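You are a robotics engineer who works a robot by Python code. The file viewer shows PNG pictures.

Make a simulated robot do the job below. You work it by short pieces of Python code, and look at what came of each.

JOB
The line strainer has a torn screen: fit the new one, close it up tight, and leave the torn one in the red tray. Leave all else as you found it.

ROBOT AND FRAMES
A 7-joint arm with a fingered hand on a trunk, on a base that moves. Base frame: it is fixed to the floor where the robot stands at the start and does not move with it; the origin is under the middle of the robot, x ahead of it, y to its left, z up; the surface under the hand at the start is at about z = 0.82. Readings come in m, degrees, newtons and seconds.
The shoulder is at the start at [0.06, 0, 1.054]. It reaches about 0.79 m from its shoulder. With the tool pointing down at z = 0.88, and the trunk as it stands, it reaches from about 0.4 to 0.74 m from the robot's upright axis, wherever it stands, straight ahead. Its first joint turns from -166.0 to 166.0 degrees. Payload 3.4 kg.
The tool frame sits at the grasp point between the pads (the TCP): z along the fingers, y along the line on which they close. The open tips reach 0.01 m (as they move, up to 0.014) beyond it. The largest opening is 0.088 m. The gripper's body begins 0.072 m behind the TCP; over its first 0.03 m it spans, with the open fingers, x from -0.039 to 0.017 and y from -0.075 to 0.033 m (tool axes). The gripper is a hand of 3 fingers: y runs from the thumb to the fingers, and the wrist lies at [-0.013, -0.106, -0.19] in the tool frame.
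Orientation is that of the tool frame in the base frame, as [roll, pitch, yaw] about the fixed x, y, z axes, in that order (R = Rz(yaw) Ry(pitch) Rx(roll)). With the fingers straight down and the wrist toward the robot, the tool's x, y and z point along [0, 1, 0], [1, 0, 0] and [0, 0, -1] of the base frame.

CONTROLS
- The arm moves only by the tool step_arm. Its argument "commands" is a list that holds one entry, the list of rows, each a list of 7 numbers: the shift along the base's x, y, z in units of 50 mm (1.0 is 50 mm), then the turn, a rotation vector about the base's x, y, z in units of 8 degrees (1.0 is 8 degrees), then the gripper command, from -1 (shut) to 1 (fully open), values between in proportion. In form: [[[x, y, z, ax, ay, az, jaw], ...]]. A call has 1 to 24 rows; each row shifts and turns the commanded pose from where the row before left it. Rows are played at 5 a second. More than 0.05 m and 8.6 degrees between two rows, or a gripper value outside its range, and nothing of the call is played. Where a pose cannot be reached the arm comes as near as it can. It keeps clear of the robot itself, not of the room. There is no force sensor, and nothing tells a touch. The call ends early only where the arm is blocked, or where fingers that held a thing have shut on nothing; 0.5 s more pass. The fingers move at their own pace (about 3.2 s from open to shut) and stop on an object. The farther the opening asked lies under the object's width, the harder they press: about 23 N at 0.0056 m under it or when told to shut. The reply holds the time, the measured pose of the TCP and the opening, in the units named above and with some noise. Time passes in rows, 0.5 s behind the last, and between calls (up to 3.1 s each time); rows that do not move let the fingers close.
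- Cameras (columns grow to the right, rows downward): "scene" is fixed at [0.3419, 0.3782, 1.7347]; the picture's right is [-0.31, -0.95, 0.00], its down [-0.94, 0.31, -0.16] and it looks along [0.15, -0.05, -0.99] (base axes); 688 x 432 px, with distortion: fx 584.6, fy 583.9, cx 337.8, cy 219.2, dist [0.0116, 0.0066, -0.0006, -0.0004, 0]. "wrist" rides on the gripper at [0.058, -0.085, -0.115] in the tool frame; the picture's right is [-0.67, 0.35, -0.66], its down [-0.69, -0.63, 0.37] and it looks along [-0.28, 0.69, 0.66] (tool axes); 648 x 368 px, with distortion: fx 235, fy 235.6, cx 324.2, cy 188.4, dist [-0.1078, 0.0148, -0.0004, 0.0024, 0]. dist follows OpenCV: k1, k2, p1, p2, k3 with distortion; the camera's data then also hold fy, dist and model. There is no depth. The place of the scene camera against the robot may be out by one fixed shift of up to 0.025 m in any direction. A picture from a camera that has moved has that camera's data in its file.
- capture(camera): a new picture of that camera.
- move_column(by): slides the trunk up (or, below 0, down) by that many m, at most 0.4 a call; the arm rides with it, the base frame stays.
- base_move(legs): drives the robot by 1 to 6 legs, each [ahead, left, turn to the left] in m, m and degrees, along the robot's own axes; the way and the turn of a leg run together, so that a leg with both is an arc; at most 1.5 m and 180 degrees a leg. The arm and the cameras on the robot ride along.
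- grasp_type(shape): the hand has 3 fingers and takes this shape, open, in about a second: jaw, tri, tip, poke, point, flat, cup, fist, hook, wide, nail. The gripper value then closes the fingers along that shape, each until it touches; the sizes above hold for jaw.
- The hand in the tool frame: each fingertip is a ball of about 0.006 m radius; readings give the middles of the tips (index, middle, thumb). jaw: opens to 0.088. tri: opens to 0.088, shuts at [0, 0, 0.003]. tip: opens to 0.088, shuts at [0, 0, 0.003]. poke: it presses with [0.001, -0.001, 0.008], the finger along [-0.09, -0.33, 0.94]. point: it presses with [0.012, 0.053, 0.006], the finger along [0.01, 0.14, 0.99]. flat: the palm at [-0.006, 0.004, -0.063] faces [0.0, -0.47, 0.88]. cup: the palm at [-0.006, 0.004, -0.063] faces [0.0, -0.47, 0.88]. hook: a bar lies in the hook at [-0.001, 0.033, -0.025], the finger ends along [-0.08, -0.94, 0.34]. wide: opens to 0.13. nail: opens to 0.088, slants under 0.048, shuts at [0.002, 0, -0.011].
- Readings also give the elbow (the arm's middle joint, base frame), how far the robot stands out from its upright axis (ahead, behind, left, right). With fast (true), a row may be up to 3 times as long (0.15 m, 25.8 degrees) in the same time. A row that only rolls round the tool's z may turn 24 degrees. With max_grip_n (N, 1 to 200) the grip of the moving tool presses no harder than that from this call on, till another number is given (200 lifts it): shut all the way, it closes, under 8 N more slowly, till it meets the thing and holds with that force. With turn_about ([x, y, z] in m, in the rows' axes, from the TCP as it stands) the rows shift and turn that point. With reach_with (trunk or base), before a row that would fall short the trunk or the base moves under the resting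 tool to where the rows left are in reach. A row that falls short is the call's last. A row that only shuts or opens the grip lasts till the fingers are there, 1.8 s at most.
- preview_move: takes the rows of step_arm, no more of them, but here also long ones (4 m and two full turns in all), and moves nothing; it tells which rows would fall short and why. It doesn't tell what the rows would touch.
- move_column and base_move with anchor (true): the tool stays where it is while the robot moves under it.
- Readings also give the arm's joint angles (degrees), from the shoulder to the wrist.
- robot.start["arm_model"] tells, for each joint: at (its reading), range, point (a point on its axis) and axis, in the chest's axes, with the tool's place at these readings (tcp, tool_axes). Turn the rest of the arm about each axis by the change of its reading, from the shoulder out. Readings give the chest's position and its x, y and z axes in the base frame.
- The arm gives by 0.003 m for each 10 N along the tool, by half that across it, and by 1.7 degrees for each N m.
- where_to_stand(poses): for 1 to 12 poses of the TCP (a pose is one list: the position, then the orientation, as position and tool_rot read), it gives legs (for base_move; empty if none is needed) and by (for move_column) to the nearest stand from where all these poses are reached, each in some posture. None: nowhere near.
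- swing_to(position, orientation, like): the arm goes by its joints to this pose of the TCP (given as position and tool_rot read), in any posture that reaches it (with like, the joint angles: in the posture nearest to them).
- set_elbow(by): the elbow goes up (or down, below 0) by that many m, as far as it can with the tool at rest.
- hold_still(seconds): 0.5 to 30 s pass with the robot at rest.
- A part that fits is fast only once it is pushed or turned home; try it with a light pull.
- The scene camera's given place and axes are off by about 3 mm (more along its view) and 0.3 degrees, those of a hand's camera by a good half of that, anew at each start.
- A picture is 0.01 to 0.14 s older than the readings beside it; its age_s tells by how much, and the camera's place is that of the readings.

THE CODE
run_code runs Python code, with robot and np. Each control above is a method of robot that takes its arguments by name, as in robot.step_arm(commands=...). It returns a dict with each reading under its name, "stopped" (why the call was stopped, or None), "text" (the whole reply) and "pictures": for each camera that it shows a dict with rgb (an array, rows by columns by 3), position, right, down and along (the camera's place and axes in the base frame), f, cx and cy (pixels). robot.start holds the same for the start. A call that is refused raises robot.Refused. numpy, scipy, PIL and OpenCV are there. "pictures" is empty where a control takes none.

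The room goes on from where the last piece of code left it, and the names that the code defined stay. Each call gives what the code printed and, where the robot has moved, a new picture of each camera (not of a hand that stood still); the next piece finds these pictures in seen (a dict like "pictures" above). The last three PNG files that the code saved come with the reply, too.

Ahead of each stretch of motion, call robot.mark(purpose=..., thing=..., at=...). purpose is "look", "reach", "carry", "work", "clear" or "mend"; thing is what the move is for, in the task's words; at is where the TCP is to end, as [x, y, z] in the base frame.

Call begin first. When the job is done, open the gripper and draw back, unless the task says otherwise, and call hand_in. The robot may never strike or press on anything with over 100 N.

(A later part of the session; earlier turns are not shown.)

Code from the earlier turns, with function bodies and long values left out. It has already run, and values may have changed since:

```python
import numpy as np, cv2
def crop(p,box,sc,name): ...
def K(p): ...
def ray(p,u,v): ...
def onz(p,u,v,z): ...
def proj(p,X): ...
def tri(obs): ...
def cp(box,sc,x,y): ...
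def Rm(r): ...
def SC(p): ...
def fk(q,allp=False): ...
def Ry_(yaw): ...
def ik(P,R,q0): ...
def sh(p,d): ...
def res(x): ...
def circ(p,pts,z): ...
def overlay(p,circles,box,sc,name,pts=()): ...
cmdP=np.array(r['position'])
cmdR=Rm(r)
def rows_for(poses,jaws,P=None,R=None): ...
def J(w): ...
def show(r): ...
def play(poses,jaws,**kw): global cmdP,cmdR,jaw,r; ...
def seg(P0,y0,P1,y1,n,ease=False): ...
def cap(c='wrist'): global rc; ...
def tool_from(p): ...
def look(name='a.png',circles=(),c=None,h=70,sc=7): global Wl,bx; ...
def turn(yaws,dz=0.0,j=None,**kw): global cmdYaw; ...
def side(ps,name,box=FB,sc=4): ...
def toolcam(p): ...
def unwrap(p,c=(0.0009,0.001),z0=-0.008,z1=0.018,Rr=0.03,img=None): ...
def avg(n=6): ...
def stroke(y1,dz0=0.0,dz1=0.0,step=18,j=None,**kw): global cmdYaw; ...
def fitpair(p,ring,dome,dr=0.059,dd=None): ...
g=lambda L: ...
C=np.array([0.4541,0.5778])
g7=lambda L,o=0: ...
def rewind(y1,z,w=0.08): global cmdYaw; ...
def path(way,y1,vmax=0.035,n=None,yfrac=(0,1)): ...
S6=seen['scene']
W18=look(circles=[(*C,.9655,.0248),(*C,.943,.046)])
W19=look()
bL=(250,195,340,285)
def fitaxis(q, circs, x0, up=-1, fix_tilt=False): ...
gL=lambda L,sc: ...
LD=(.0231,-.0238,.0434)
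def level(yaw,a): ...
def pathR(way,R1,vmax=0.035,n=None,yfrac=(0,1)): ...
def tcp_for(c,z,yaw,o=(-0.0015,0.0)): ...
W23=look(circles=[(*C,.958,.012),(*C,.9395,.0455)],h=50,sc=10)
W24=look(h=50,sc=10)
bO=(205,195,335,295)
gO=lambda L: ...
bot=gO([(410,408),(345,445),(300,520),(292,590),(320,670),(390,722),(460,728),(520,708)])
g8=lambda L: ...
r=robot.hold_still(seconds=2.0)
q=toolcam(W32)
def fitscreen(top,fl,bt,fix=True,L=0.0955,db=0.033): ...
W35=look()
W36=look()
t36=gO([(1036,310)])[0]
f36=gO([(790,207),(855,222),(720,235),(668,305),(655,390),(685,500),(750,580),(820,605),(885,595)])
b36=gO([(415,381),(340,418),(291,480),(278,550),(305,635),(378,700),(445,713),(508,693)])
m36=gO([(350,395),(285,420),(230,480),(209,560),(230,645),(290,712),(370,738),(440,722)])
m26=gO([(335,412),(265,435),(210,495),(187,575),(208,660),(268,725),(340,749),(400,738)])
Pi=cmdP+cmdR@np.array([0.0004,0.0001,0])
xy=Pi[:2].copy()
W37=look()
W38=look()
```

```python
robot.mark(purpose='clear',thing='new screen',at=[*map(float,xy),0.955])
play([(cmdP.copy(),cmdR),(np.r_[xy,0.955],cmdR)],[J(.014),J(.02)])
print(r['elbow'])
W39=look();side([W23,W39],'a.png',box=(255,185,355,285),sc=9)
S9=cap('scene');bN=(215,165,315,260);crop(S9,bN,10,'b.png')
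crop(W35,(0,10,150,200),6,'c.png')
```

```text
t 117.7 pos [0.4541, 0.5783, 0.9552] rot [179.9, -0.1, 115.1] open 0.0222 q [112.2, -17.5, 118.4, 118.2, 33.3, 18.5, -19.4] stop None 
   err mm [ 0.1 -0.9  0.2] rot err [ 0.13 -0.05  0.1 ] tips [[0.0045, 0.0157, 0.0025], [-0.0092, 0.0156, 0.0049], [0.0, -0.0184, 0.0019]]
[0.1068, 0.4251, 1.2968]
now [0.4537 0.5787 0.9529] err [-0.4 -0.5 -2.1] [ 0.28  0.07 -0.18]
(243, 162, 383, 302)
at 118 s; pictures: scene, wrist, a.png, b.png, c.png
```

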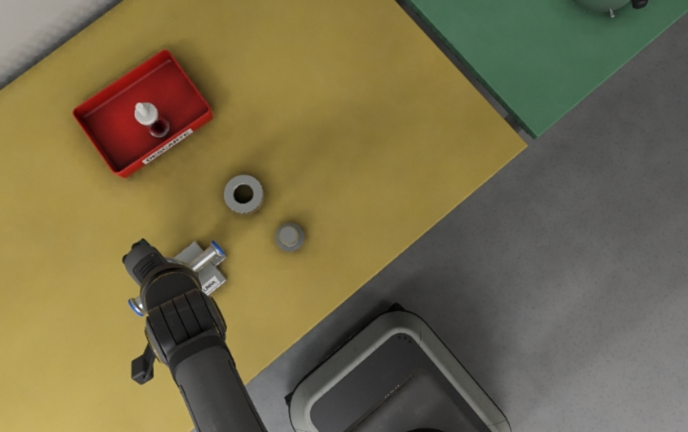

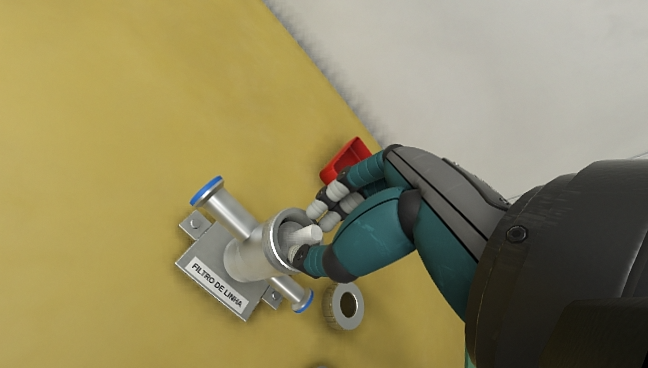

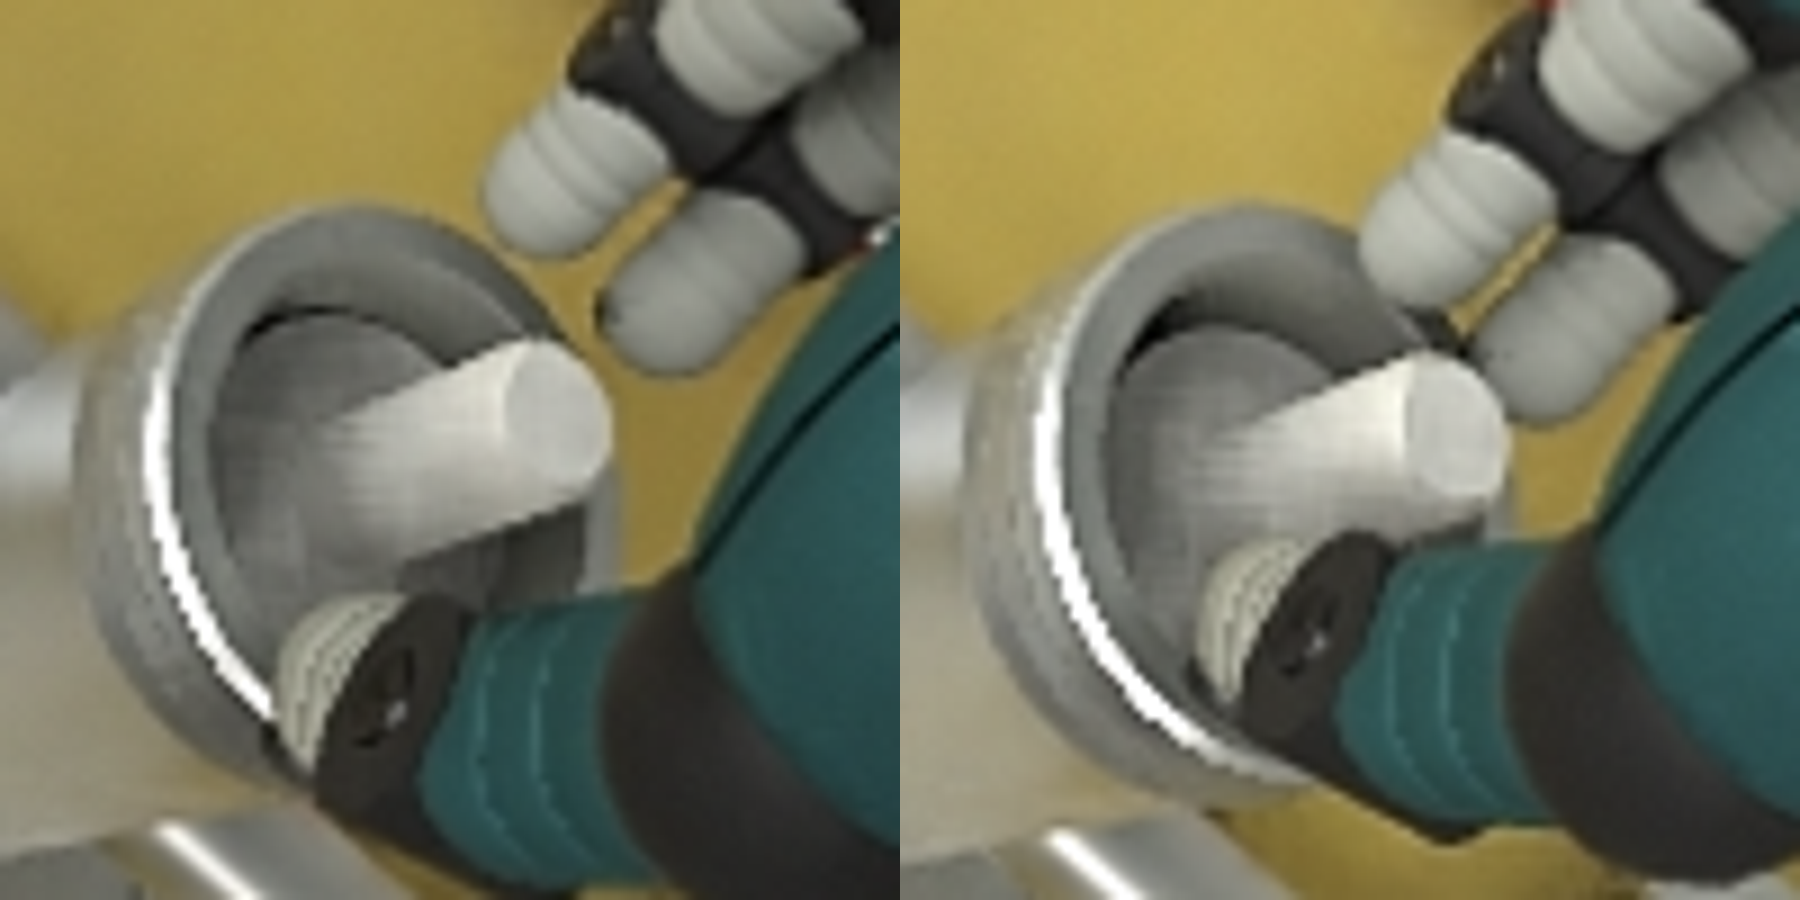

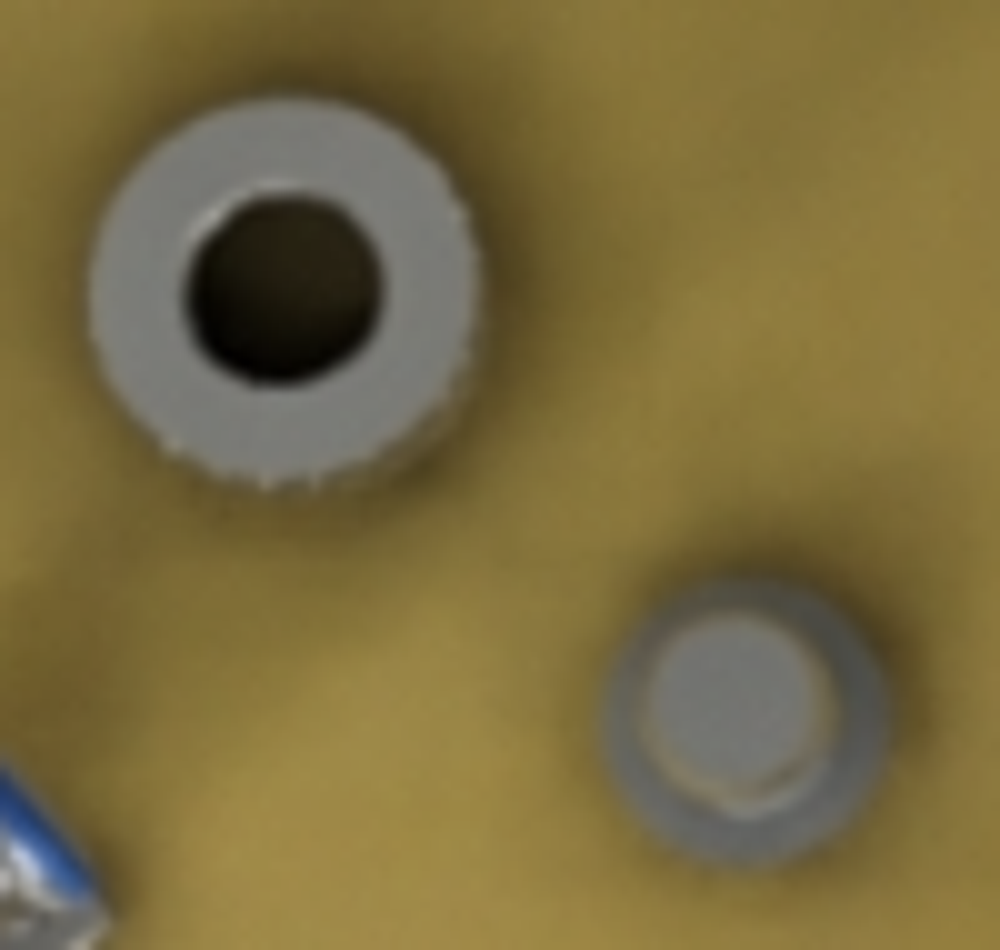

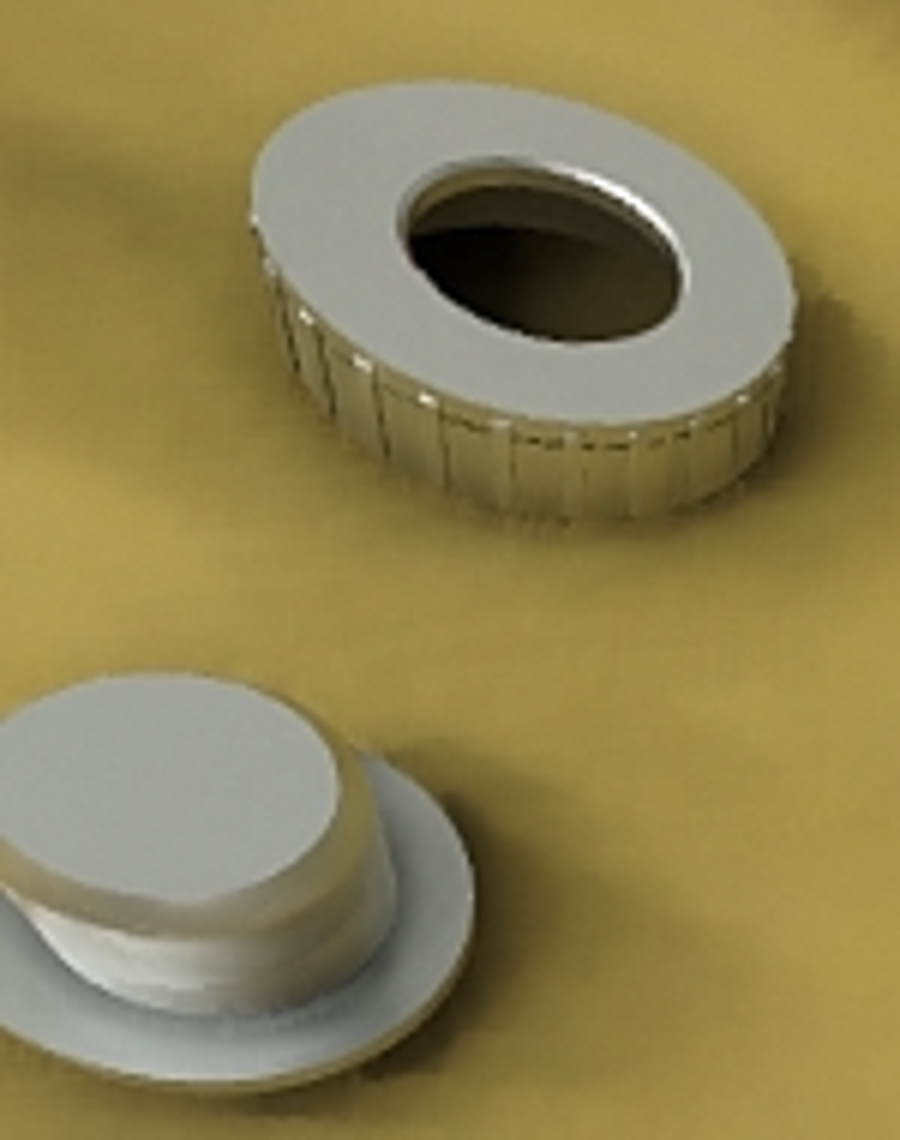

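```python
g35=lambda L:[cp((0,10),6,*u) for u in L]
lt=g35([(160,673),(260,695),(325,750),(338,800),(300,862),(200,900),(100,888),(20,845),(10,715),(70,685)])
lf=g35([(380,760),(440,812),(472,890),(445,975),(360,1045),(220,1080),(100,1065),(10,1025)])
for z in(.85,.855,.86):print(z,circ(W35,lt,z),onz(SC(S9),*cp(bN,10,733,700),z))
for z in(.826,.831,.836):print(z,circ(W35,lf,z),onz(SC(S9),*cp(bN,10,746,721),z))
nt=g35([(440,81),(600,110),(740,200),(795,300),(750,385),(600,422),(450,392),(310,300),(253,195),(310,108)])
for z in(.835,.84,.845):print(z,circ(W35,nt,z),onz(SC(S9),*cp(bN,10,282,286),z))
```

```text
0.85 [0.4678 0.4115 0.0254 0.0003] [0.466  0.4118 0.85  ]
0.855 [0.4666 0.4087 0.0247 0.0002] [0.4652 0.4116 0.855 ]
0.86 [0.4654 0.4059 0.024  0.0002] [0.4645 0.4114 0.86  ]
0.826 [0.4677 0.4115 0.0445 0.0001] [0.4659 0.4118 0.826 ]
0.831 [0.4666 0.4091 0.0434 0.0001] [0.4651 0.4116 0.831 ]
0.836 [0.4656 0.4066 0.0423 0.0001] [0.4644 0.4114 0.836 ]
0.835 [0.5556 0.4607 0.0604 0.0003] [0.552  0.4595 0.835 ]
0.84 [0.5523 0.4569 0.0589 0.0003] [0.5507 0.459  0.84  ]
0.845 [0.5489 0.453  0.0573 0.0003] [0.5495 0.4585 0.845 ]
at 118 s; pictures: none, as the robot has not moved
```

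```python
LID=np.array([0.4665,0.4112]);BIAS=np.array([0.0,0.0012,0.0])
Pl=tcp_for(LID,0.8445,115,(-0.0008,0.0))+BIAS
ps=pathR([[*xy,0.985],[0.46,0.51,0.99],[*Pl[:2],0.90],Pl],Ry_(115),vmax=0.035)
n=len(ps);js=[J(np.interp(k/n,[0,.15,.6,1],[.02,.02,.048,.048])) for k in range(1,n+1)]
print(np.array([p for p,_ in ps]))
t=robot.preview_move(commands=[rows_for(ps,js)])['text'];print(t)
if t.startswith('every row'):
    robot.mark(purpose='reach',thing='line strainer lid',at=[*map(float,Pl)])
    play(ps,js);print(r['elbow'])
    W40=look();crop(W40,bL,11,'a.png');side([W19,W40],'b.png',box=bL,sc=9)
```

```text
[[0.454  0.5792 0.9613]
 [0.454  0.5792 0.9778]
 [0.4542 0.577  0.9862]
 [0.4565 0.5519 0.9888]
 [0.4597 0.5145 0.99  ]
 [0.4618 0.4844 0.9837]
 [0.4638 0.4524 0.9631]
 [0.4654 0.4267 0.9353]
 [0.4661 0.414  0.908 ]
 [0.4662 0.4131 0.8851]
 [0.4662 0.4131 0.8643]
 [0.4662 0.4131 0.8498]
 [0.4662 0.4131 0.8445]]
every row is in reach
fingertips at the last pose, as now bent (base frame): [[0.479, 0.423, 0.841], [0.485, 0.41, 0.84], [0.45, 0.404, 0.842]]
t 120.8 pos [0.467, 0.4109, 0.8452] rot [-179.8, -0.1, 115.1] open 0.0457 q [56.5, 25.1, 40.8, 131.1, 5.1, -4.4, -32.1] stop None 
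   err mm [ 0.8 -2.2  0.7] rot err [0.01 0.22 0.1 ] tips [[0.0052, 0.03, 0.0025], [-0.0088, 0.0293, 0.0037], [-0.0004, -0.03, 0.0023]]
[0.1991, 0.2747, 1.2807]
now [0.468  0.4112 0.8435] err [ 1.8 -1.9 -1. ] [-0.01  0.34  0.01]
(243, 162, 383, 302)
at 121 s; pictures: scene, wrist, a.png, b.png
```

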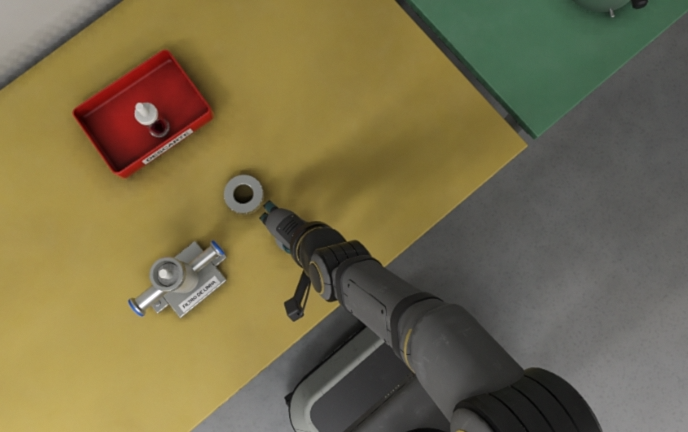

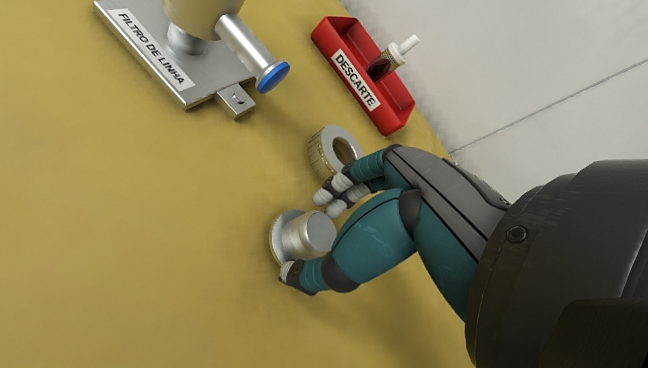

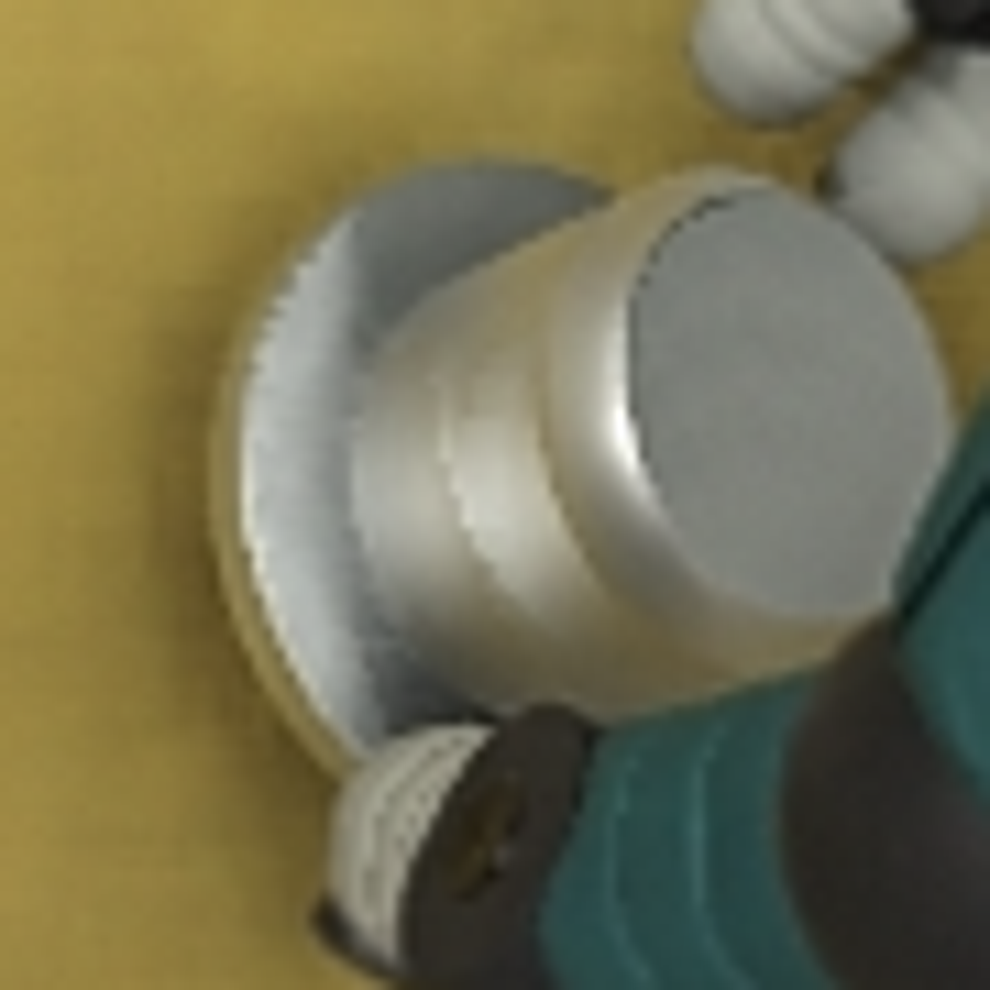

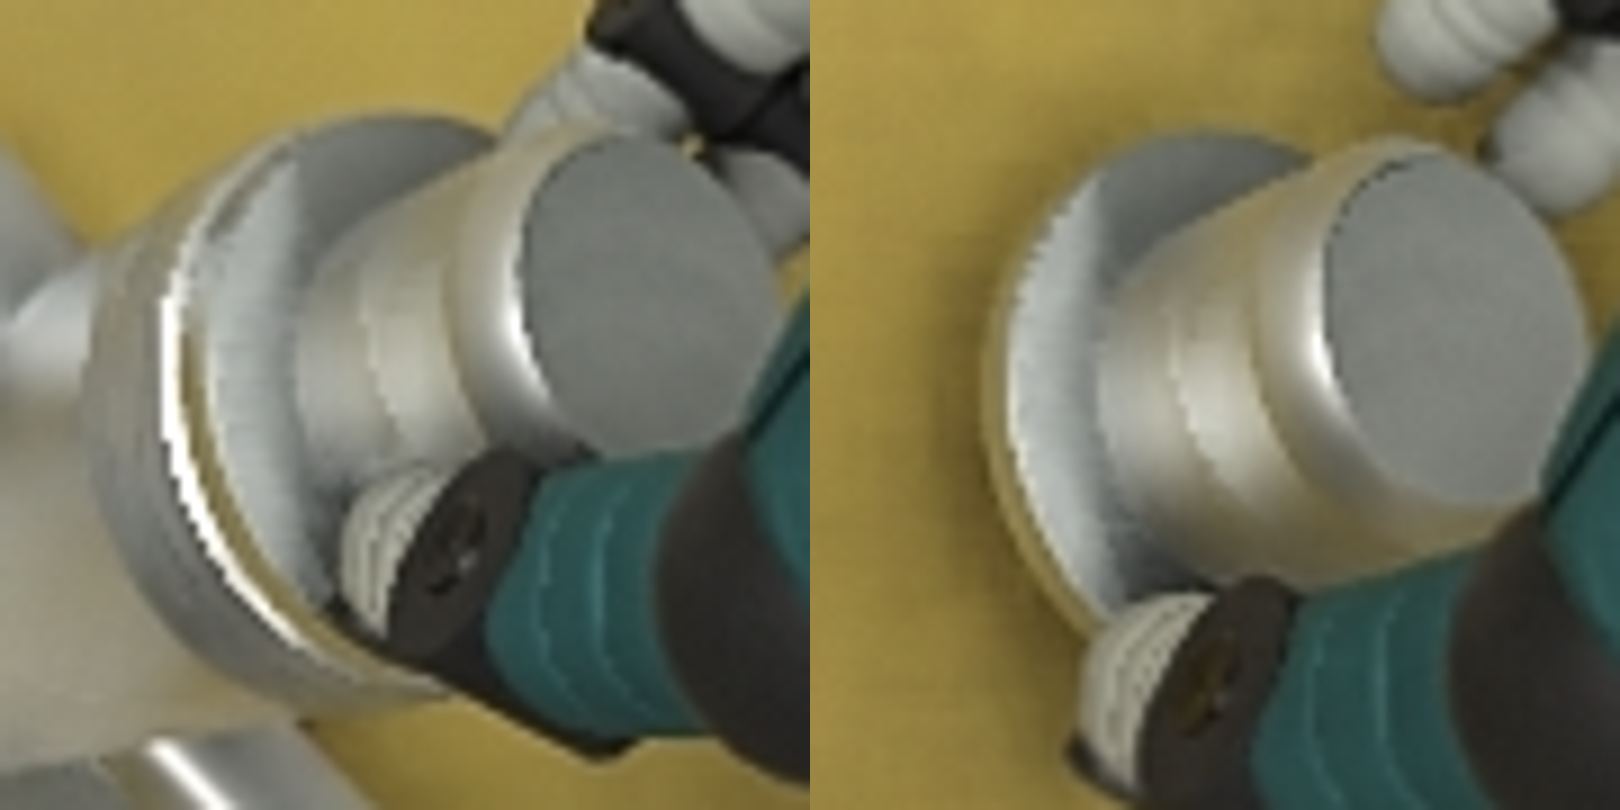

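```python
top40=gL([(745,190),(670,230),(630,330),(645,460),(720,575),(820,617),(890,595),(950,420),(915,295),(835,213)],11)
fl40=gL([(495,158),(600,185),(380,187),(290,275),(243,420),(262,565),(340,730)],11)
for z in(-.006,-.008,-.010): print(z,circ(q,top40,z))
for z in(.013,.015,.017): print(z,circ(q,fl40,z))
for dd in(.0231,.0245):
  for fx in(True,False): print(fitaxis(q,[(top40,0,dd),(fl40,LD[1],.0438)],[0,0,-.009],fix_tilt=fx))
```

```text
-0.006 [-0.0021  0.0013  0.0251  0.0002]
-0.008 [-0.001  -0.0003  0.0246  0.0002]
-0.01 [ 0.0001 -0.0019  0.0242  0.0002]
0.013 [ 0.0005 -0.0023  0.0428  0.0001]
0.015 [-0.0004 -0.001   0.0435  0.0001]
0.017 [-0.0013  0.0003  0.0441  0.0001]
(array([ 0.0001, -0.0021, -0.0104]), array([ 0.,  0., -1.]), np.float64(0.44777118687637685))
(array([ 0.0007, -0.0026, -0.011 ]), array([ 0.0429, -0.0217, -0.9988]), np.float64(0.3376603557406776))
(array([-0.0007, -0.0007, -0.0085]), array([ 0.,  0., -1.]), np.float64(0.15150845263239124))
(array([-0.0007, -0.0007, -0.0085]), array([-0.0034,  0.0033, -1.    ]), np.float64(0.14763382507624334))
at 121 s; pictures: none, as the robot has not moved
```

```python
LD=(.0245,-.0238,.0438)
play([(cmdP.copy(),cmdR)]*2,[-1.0]*2,max_grip_n=7)
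W41=look()
robot.mark(purpose='carry',thing='line strainer lid',at=[*map(float,C),0.957])
if r['opening']<0.034:
    play([(Pl+[0,0,d],cmdR) for d in(0.003,0.008)],[-1.0]*2)
W42=look();side([W41,W42],'a.png',box=bL,sc=9)
```

```text
t 122.8 pos [0.4668, 0.4111, 0.8452] rot [-179.8, 0.0, 115.1] open 0.025 q [56.5, 25.1, 40.8, 131.2, 5.2, -4.5, -32.1] stop None 
   err mm [ 0.6 -2.   0.7] rot err [-0.08  0.18  0.1 ] tips [[0.0052, 0.0171, 0.0032], [-0.0087, 0.0171, 0.0038], [0.0002, -0.02, 0.0026]]
now [0.4678 0.4115 0.8435] err [ 1.7 -1.6 -1. ] [-0.01  0.3  -0.  ]
(243, 162, 383, 302)
t 123.9 pos [0.4666, 0.4107, 0.852] rot [-179.8, 0.0, 115.1] open 0.025 q [57.6, 23.5, 42.2, 131.4, 5.3, -3.2, -31.5] stop None 
   err mm [ 0.4 -2.4 -0.5] rot err [-0.08  0.18  0.1 ] tips [[0.0048, 0.0178, 0.0031], [-0.0091, 0.0157, 0.0027], [0.0002, -0.02, 0.0026]]
now [0.4662 0.4115 0.8513] err [ 0.  -1.7 -1.2] [-0.13  0.27 -0.03]
(243, 162, 383, 302)
at 124 s; pictures: scene, wrist, a.png
```

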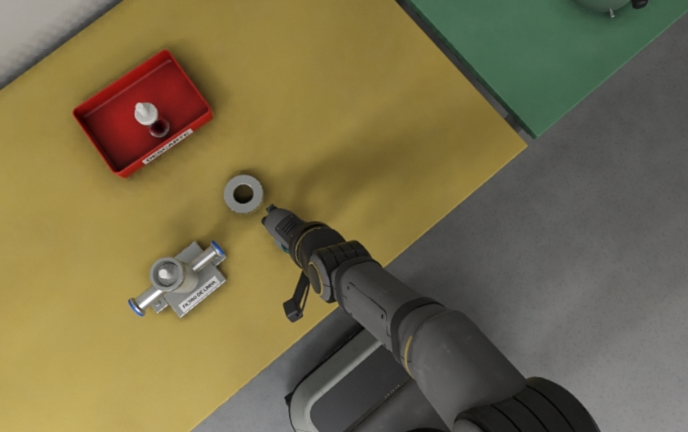

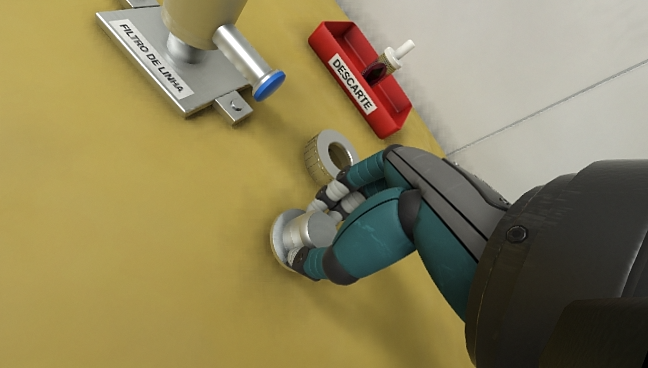

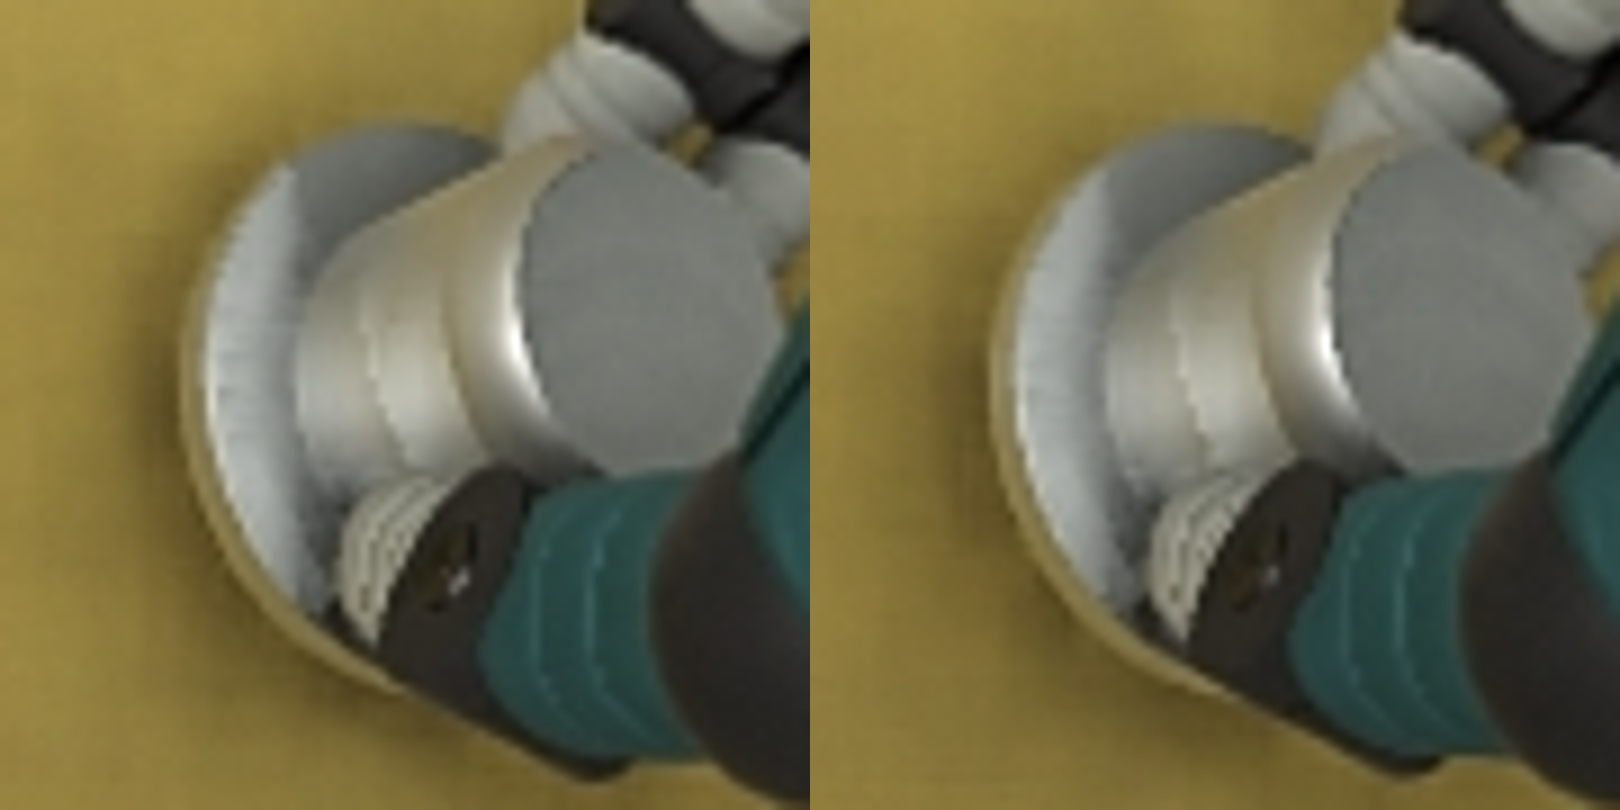

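```python
xy=np.array([0.4538,0.5790])
ps=pathR([[*Pl[:2],0.90],[0.46,0.50,0.995],[0.455,0.56,1.0],[*xy,0.992]],Ry_(115),vmax=0.035)
print(np.array([p for p,_ in ps]))
play(ps,[-1.0]*len(ps));print(r['elbow'])
W43=look();crop(W43,bO,9,'a.png');side([W42,W43],'b.png',box=bL,sc=9)
```

```text
[[0.4662 0.4131 0.8579]
 [0.4662 0.4131 0.8727]
 [0.4662 0.4131 0.8935]
 [0.4659 0.4163 0.9175]
 [0.4649 0.432  0.9459]
 [0.4631 0.4576 0.9727]
 [0.461  0.4864 0.9909]
 [0.4589 0.5129 0.9968]
 [0.4566 0.5402 0.9993]
 [0.4549 0.5615 0.9999]
 [0.4541 0.5744 0.9947]
 [0.4538 0.579  0.992 ]]
t 127.2 pos [0.4539, 0.5783, 0.9899] rot [-179.7, 0.1, 115.0] open 0.025 q [96.2, -24.2, 97.5, 115.2, 43.9, 29.2, -26.2] stop None 
   err mm [ 0.1 -0.7 -2.1] rot err [-0.22  0.23 -0.  ] tips [[0.0048, 0.0178, 0.0031], [-0.0091, 0.0157, 0.0027], [0.0001, -0.0193, 0.0026]]
[0.082, 0.4484, 1.2859]
now [0.454  0.5783 0.9905] err [ 0.2 -0.7 -1.5] [-0.12  0.22 -0.02]
(243, 162, 383, 302)
at 127 s; pictures: scene, wrist, a.png, b.png
```

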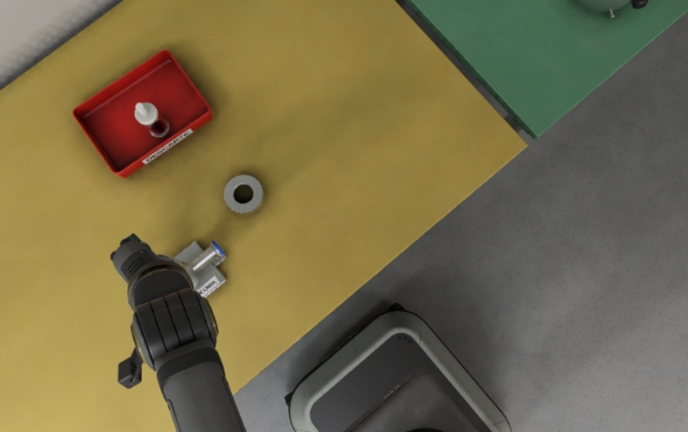

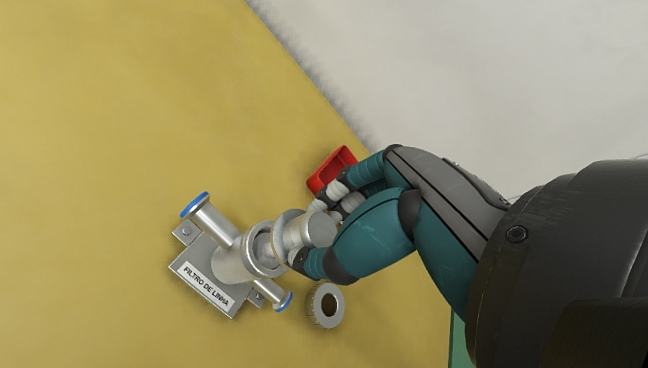

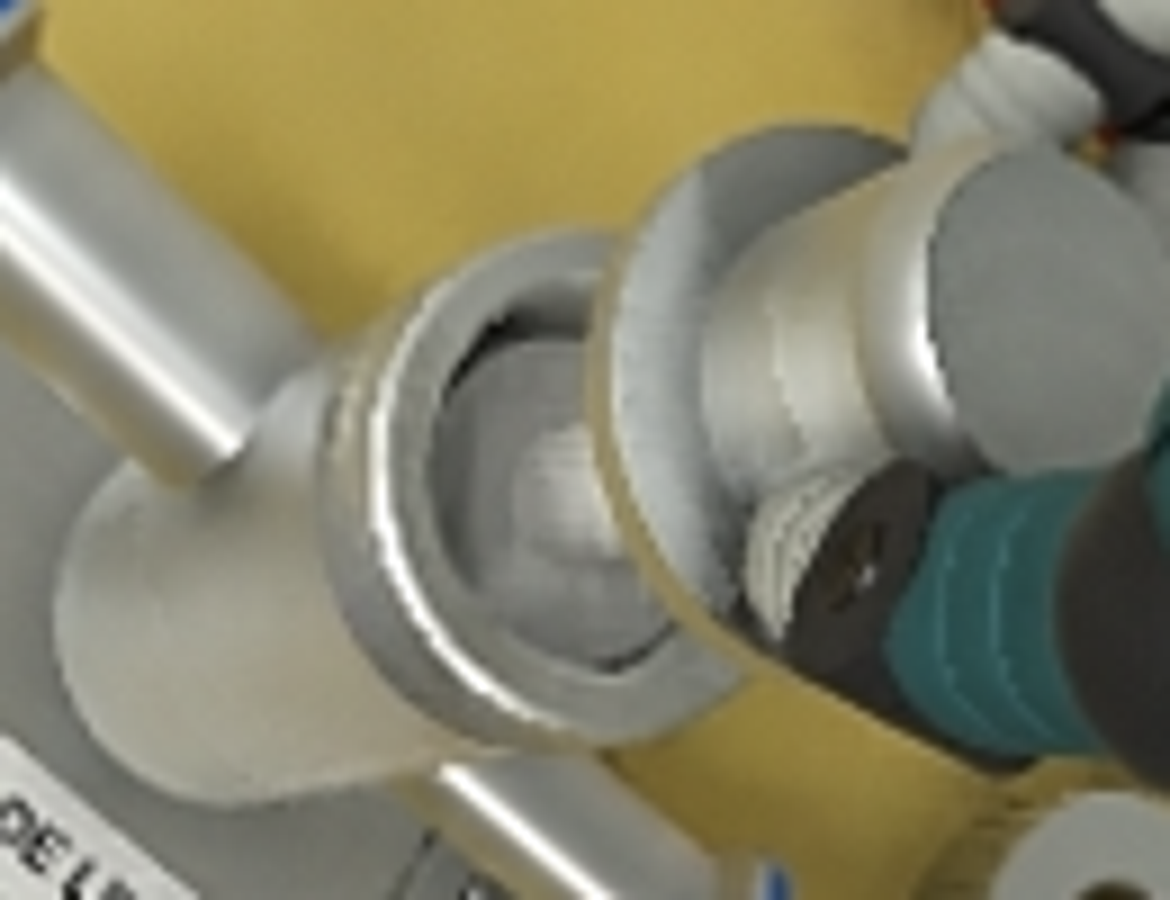

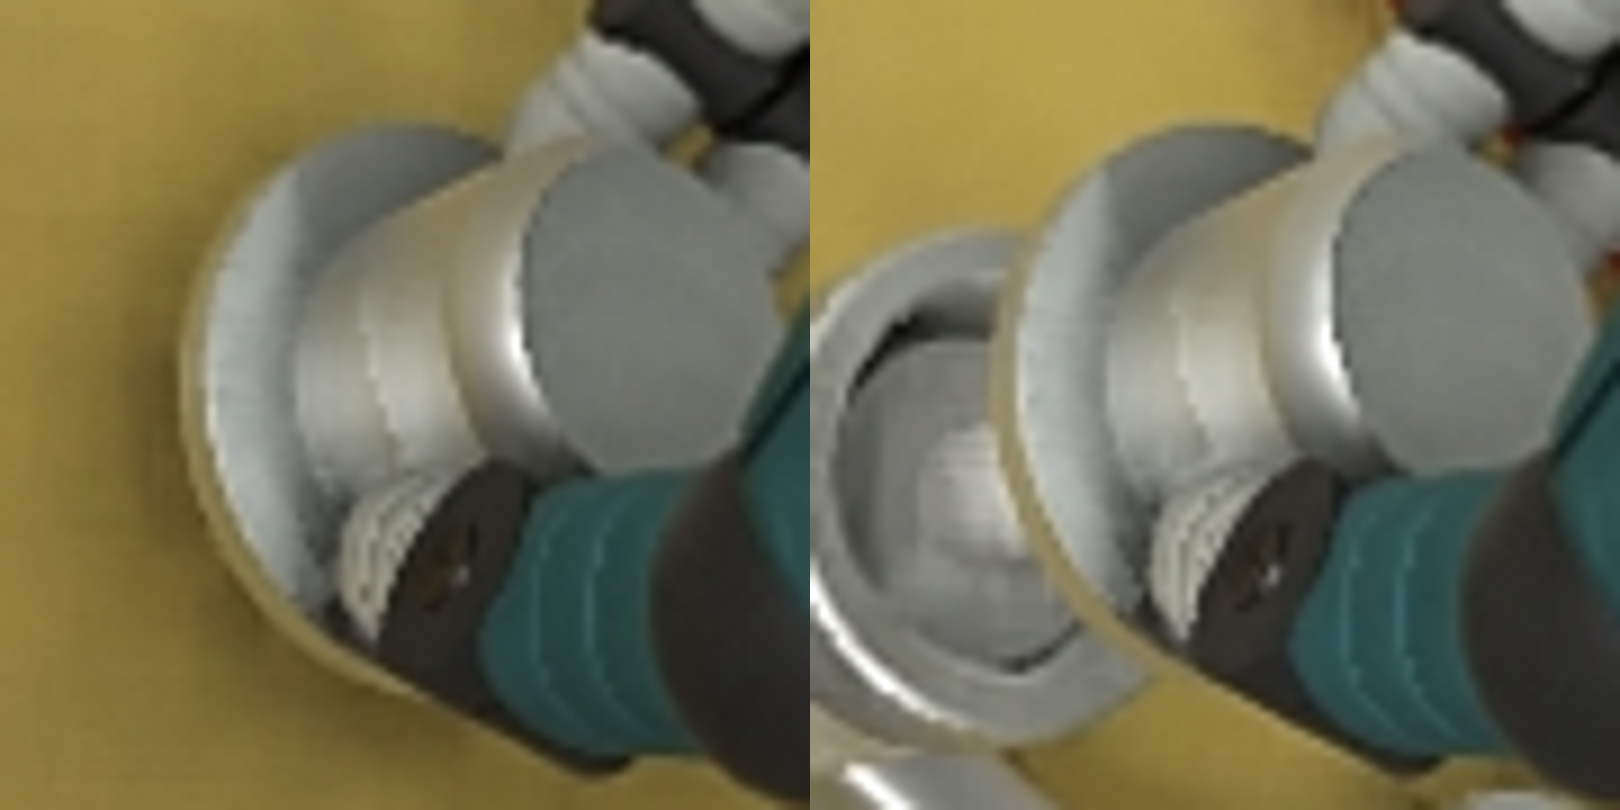

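```python
g43=lambda L:[cp(bL,9,u[0]-810,u[1]) for u in L]
top43=g43([(1425,147),(1365,180),(1334,260),(1348,365),(1405,455),(1588,320),(1562,235),(1500,168)])
fl43=g43([(1225,123),(1305,145),(1130,148),(1057,220),(1018,335),(1033,455),(1095,585),(1150,640)])
for fx in(True,False): print(fitaxis(q,[(top43,0,LD[0]),(fl43,LD[1],LD[2])],[0,0,-.009],fix_tilt=fx))
m43=gO([(590,275),(520,293),(455,360),(428,460),(447,555),(505,635),(590,673),(640,668)])
for z in(.049,.051,.053):print(z,circ(q,m43,z))
```

```text
(array([-0.0011,  0.0006, -0.008 ]), array([ 0.,  0., -1.]), np.float64(0.20401793542044783))
(array([-0.0012,  0.0007, -0.008 ]), array([-0.0077,  0.0126, -0.9999]), np.float64(0.1660885728248171))
0.049 [ 0.0017 -0.0011  0.0346  0.0002]
0.051 [ 0.001  -0.0001  0.0351  0.0002]
0.053 [0.0003 0.001  0.0355 0.0002]
at 127 s; pictures: none, as the robot has not moved
```

```python
xy=(cmdP+cmdR@np.array([0.0014,0.0002,0]))[:2]
robot.mark(purpose='carry',thing='line strainer lid',at=[*map(float,xy),0.957])
play([(np.r_[xy,z],cmdR) for z in(.986,.979,.973,.969,.966,.963,.960,.957)],[-1.0]*8)
W44=look();side([W19,W44],'a.png',box=bL,sc=9)
```

```text
t 129.2 pos [0.454, 0.5776, 0.9578] rot [-179.8, 0.1, 115.1] open 0.0246 q [103.8, -24.2, 107.1, 117.7, 48.8, 23.3, -31.1] stop None 
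   err mm [ 0.6 -2.8  0.8] rot err [-0.18  0.14  0.1 ] tips [[0.0048, 0.0178, 0.0031], [-0.0091, 0.0157, 0.0027], [0.0001, -0.0193, 0.0026]]
now [0.4538 0.5795 0.9567] err [ 0.4 -0.9 -0.3] [-0.02  0.14  0.04]
(243, 162, 383, 302)
at 129 s; pictures: scene, wrist, a.png
```

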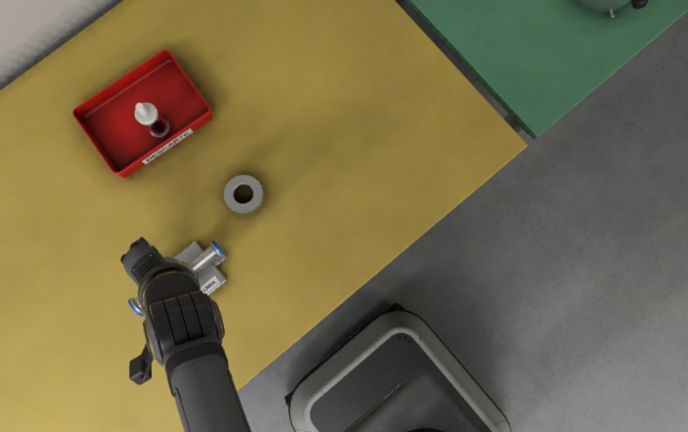

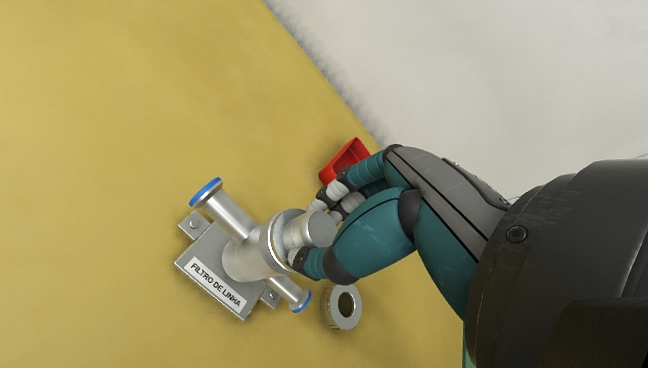

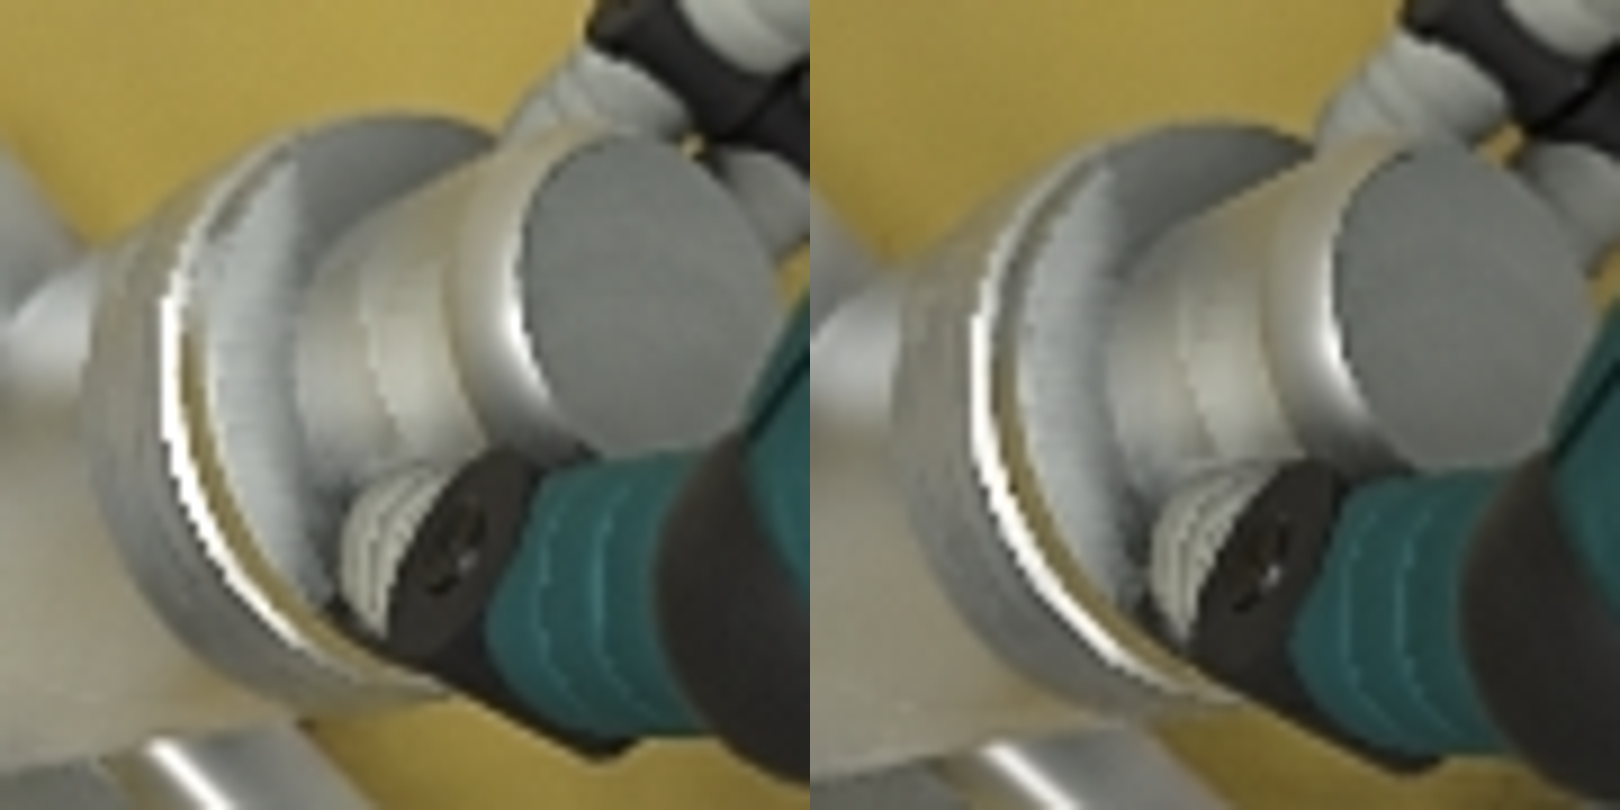

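```python
robot.mark(purpose='work',thing='line strainer lid',at=[*map(float,xy),0.955])
play([(np.r_[xy,.955],cmdR)],[-1.0])
robot.mark(purpose='clear',thing='line strainer lid',at=[*map(float,xy),0.957])
play([(np.r_[xy,.9568],cmdR)]*2,[-1.0,J(.045)])
W45=look();side([W18,W45],'b.png',box=bL,sc=9)
NUT=np.array([0.553,0.459])
Pn_=tcp_for(NUT,0.8352,175,(-0.0008,0.0003))+BIAS
ps=pathR([[*xy,0.985],[0.505,0.515,0.985],[*Pn_[:2],0.885],Pn_],Ry_(175),vmax=0.035,yfrac=(0.1,.8))
n=len(ps);js=[J(np.interp(k/n,[0,.1,.55,1],[.045,.045,.08,.08])) for k in range(1,n+1)]
print(np.array([p for p,_ in ps]))
t=robot.preview_move(commands=[rows_for(ps,js)])['text'];print(t)
if t.startswith('every row'):
    robot.mark(purpose='reach',thing='line strainer nut',at=[*map(float,Pn_)])
    play(ps,js);print(r['elbow']);cmdYaw=175
    W46=look();crop(W46,(255,175,365,285),9,'a.png')
    S10=cap('scene');side([S6,S10],'c.png',box=(130,240,210,320),sc=10)
```

```text
t 129.6 pos [0.4531, 0.5792, 0.9576] rot [-179.9, 0.1, 115.1] open 0.0252 q [103.9, -24.2, 107.4, 117.8, 49.0, 23.2, -31.1] stop None 
   err mm [-0.3 -1.2  2.6] rot err [-0.13  0.05  0.1 ] tips [[0.0048, 0.0178, 0.0031], [-0.0091, 0.0157, 0.0027], [0.0001, -0.0193, 0.0026]]
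t 131.3 pos [0.4526, 0.579, 0.9573] rot [-179.9, 0.1, 115.0] open 0.0441 q [103.7, -24.1, 107.2, 117.9, 48.9, 23.2, -31.1] stop None 
   err mm [-0.8 -1.4  0.5] rot err [-0.13  0.05 -0.  ] tips [[0.005, 0.0281, 0.0031], [-0.0087, 0.0283, 0.0026], [0.0001, -0.0291, 0.0016]]
now [0.4529 0.5784 0.9555] err [-0.5 -1.9 -1.3] [-0.14  0.19 -0.02]
(243, 162, 383, 302)
[[0.4534 0.5804 0.9631]
 [0.4534 0.5804 0.9797]
 [0.455  0.5782 0.985 ]
 [0.4698 0.5593 0.985 ]
 [0.4939 0.5288 0.985 ]
 [0.5122 0.5064 0.9825]
 [0.5291 0.4865 0.9624]
 [0.5433 0.4702 0.9308]
 [0.5511 0.4612 0.8991]
 [0.5522 0.46   0.8744]
 [0.5522 0.46   0.8541]
 [0.5522 0.46   0.8402]
 [0.5522 0.46   0.8352]]
every row is in reach
fingertips at the last pose, as now bent (base frame): [[0.55, 0.487, 0.832], [0.564, 0.485, 0.832], [0.55, 0.429, 0.833]]
t 134.4 pos [0.553, 0.4571, 0.8359] rot [-179.7, -0.1, 174.9] open 0.0791 q [162.3, -68.4, 119.8, 80.4, 94.6, 85.0, -122.6] stop None 
   err mm [ 0.8 -2.9  0.7] rot err [-0.29  0.13 -0.1 ] tips [[0.0046, 0.0461, 0.0031], [-0.0097, 0.0464, 0.0032], [-0.0002, -0.0457, 0.0029]]
[0.2873, 0.467, 1.1369]
now [0.5527 0.457  0.8362] err [ 0.5 -3.   1. ] [-0.32  0.42 -0.17]
(243, 162, 383, 302)
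at 134 s; pictures: scene, wrist, b.png, a.png, c.png
```

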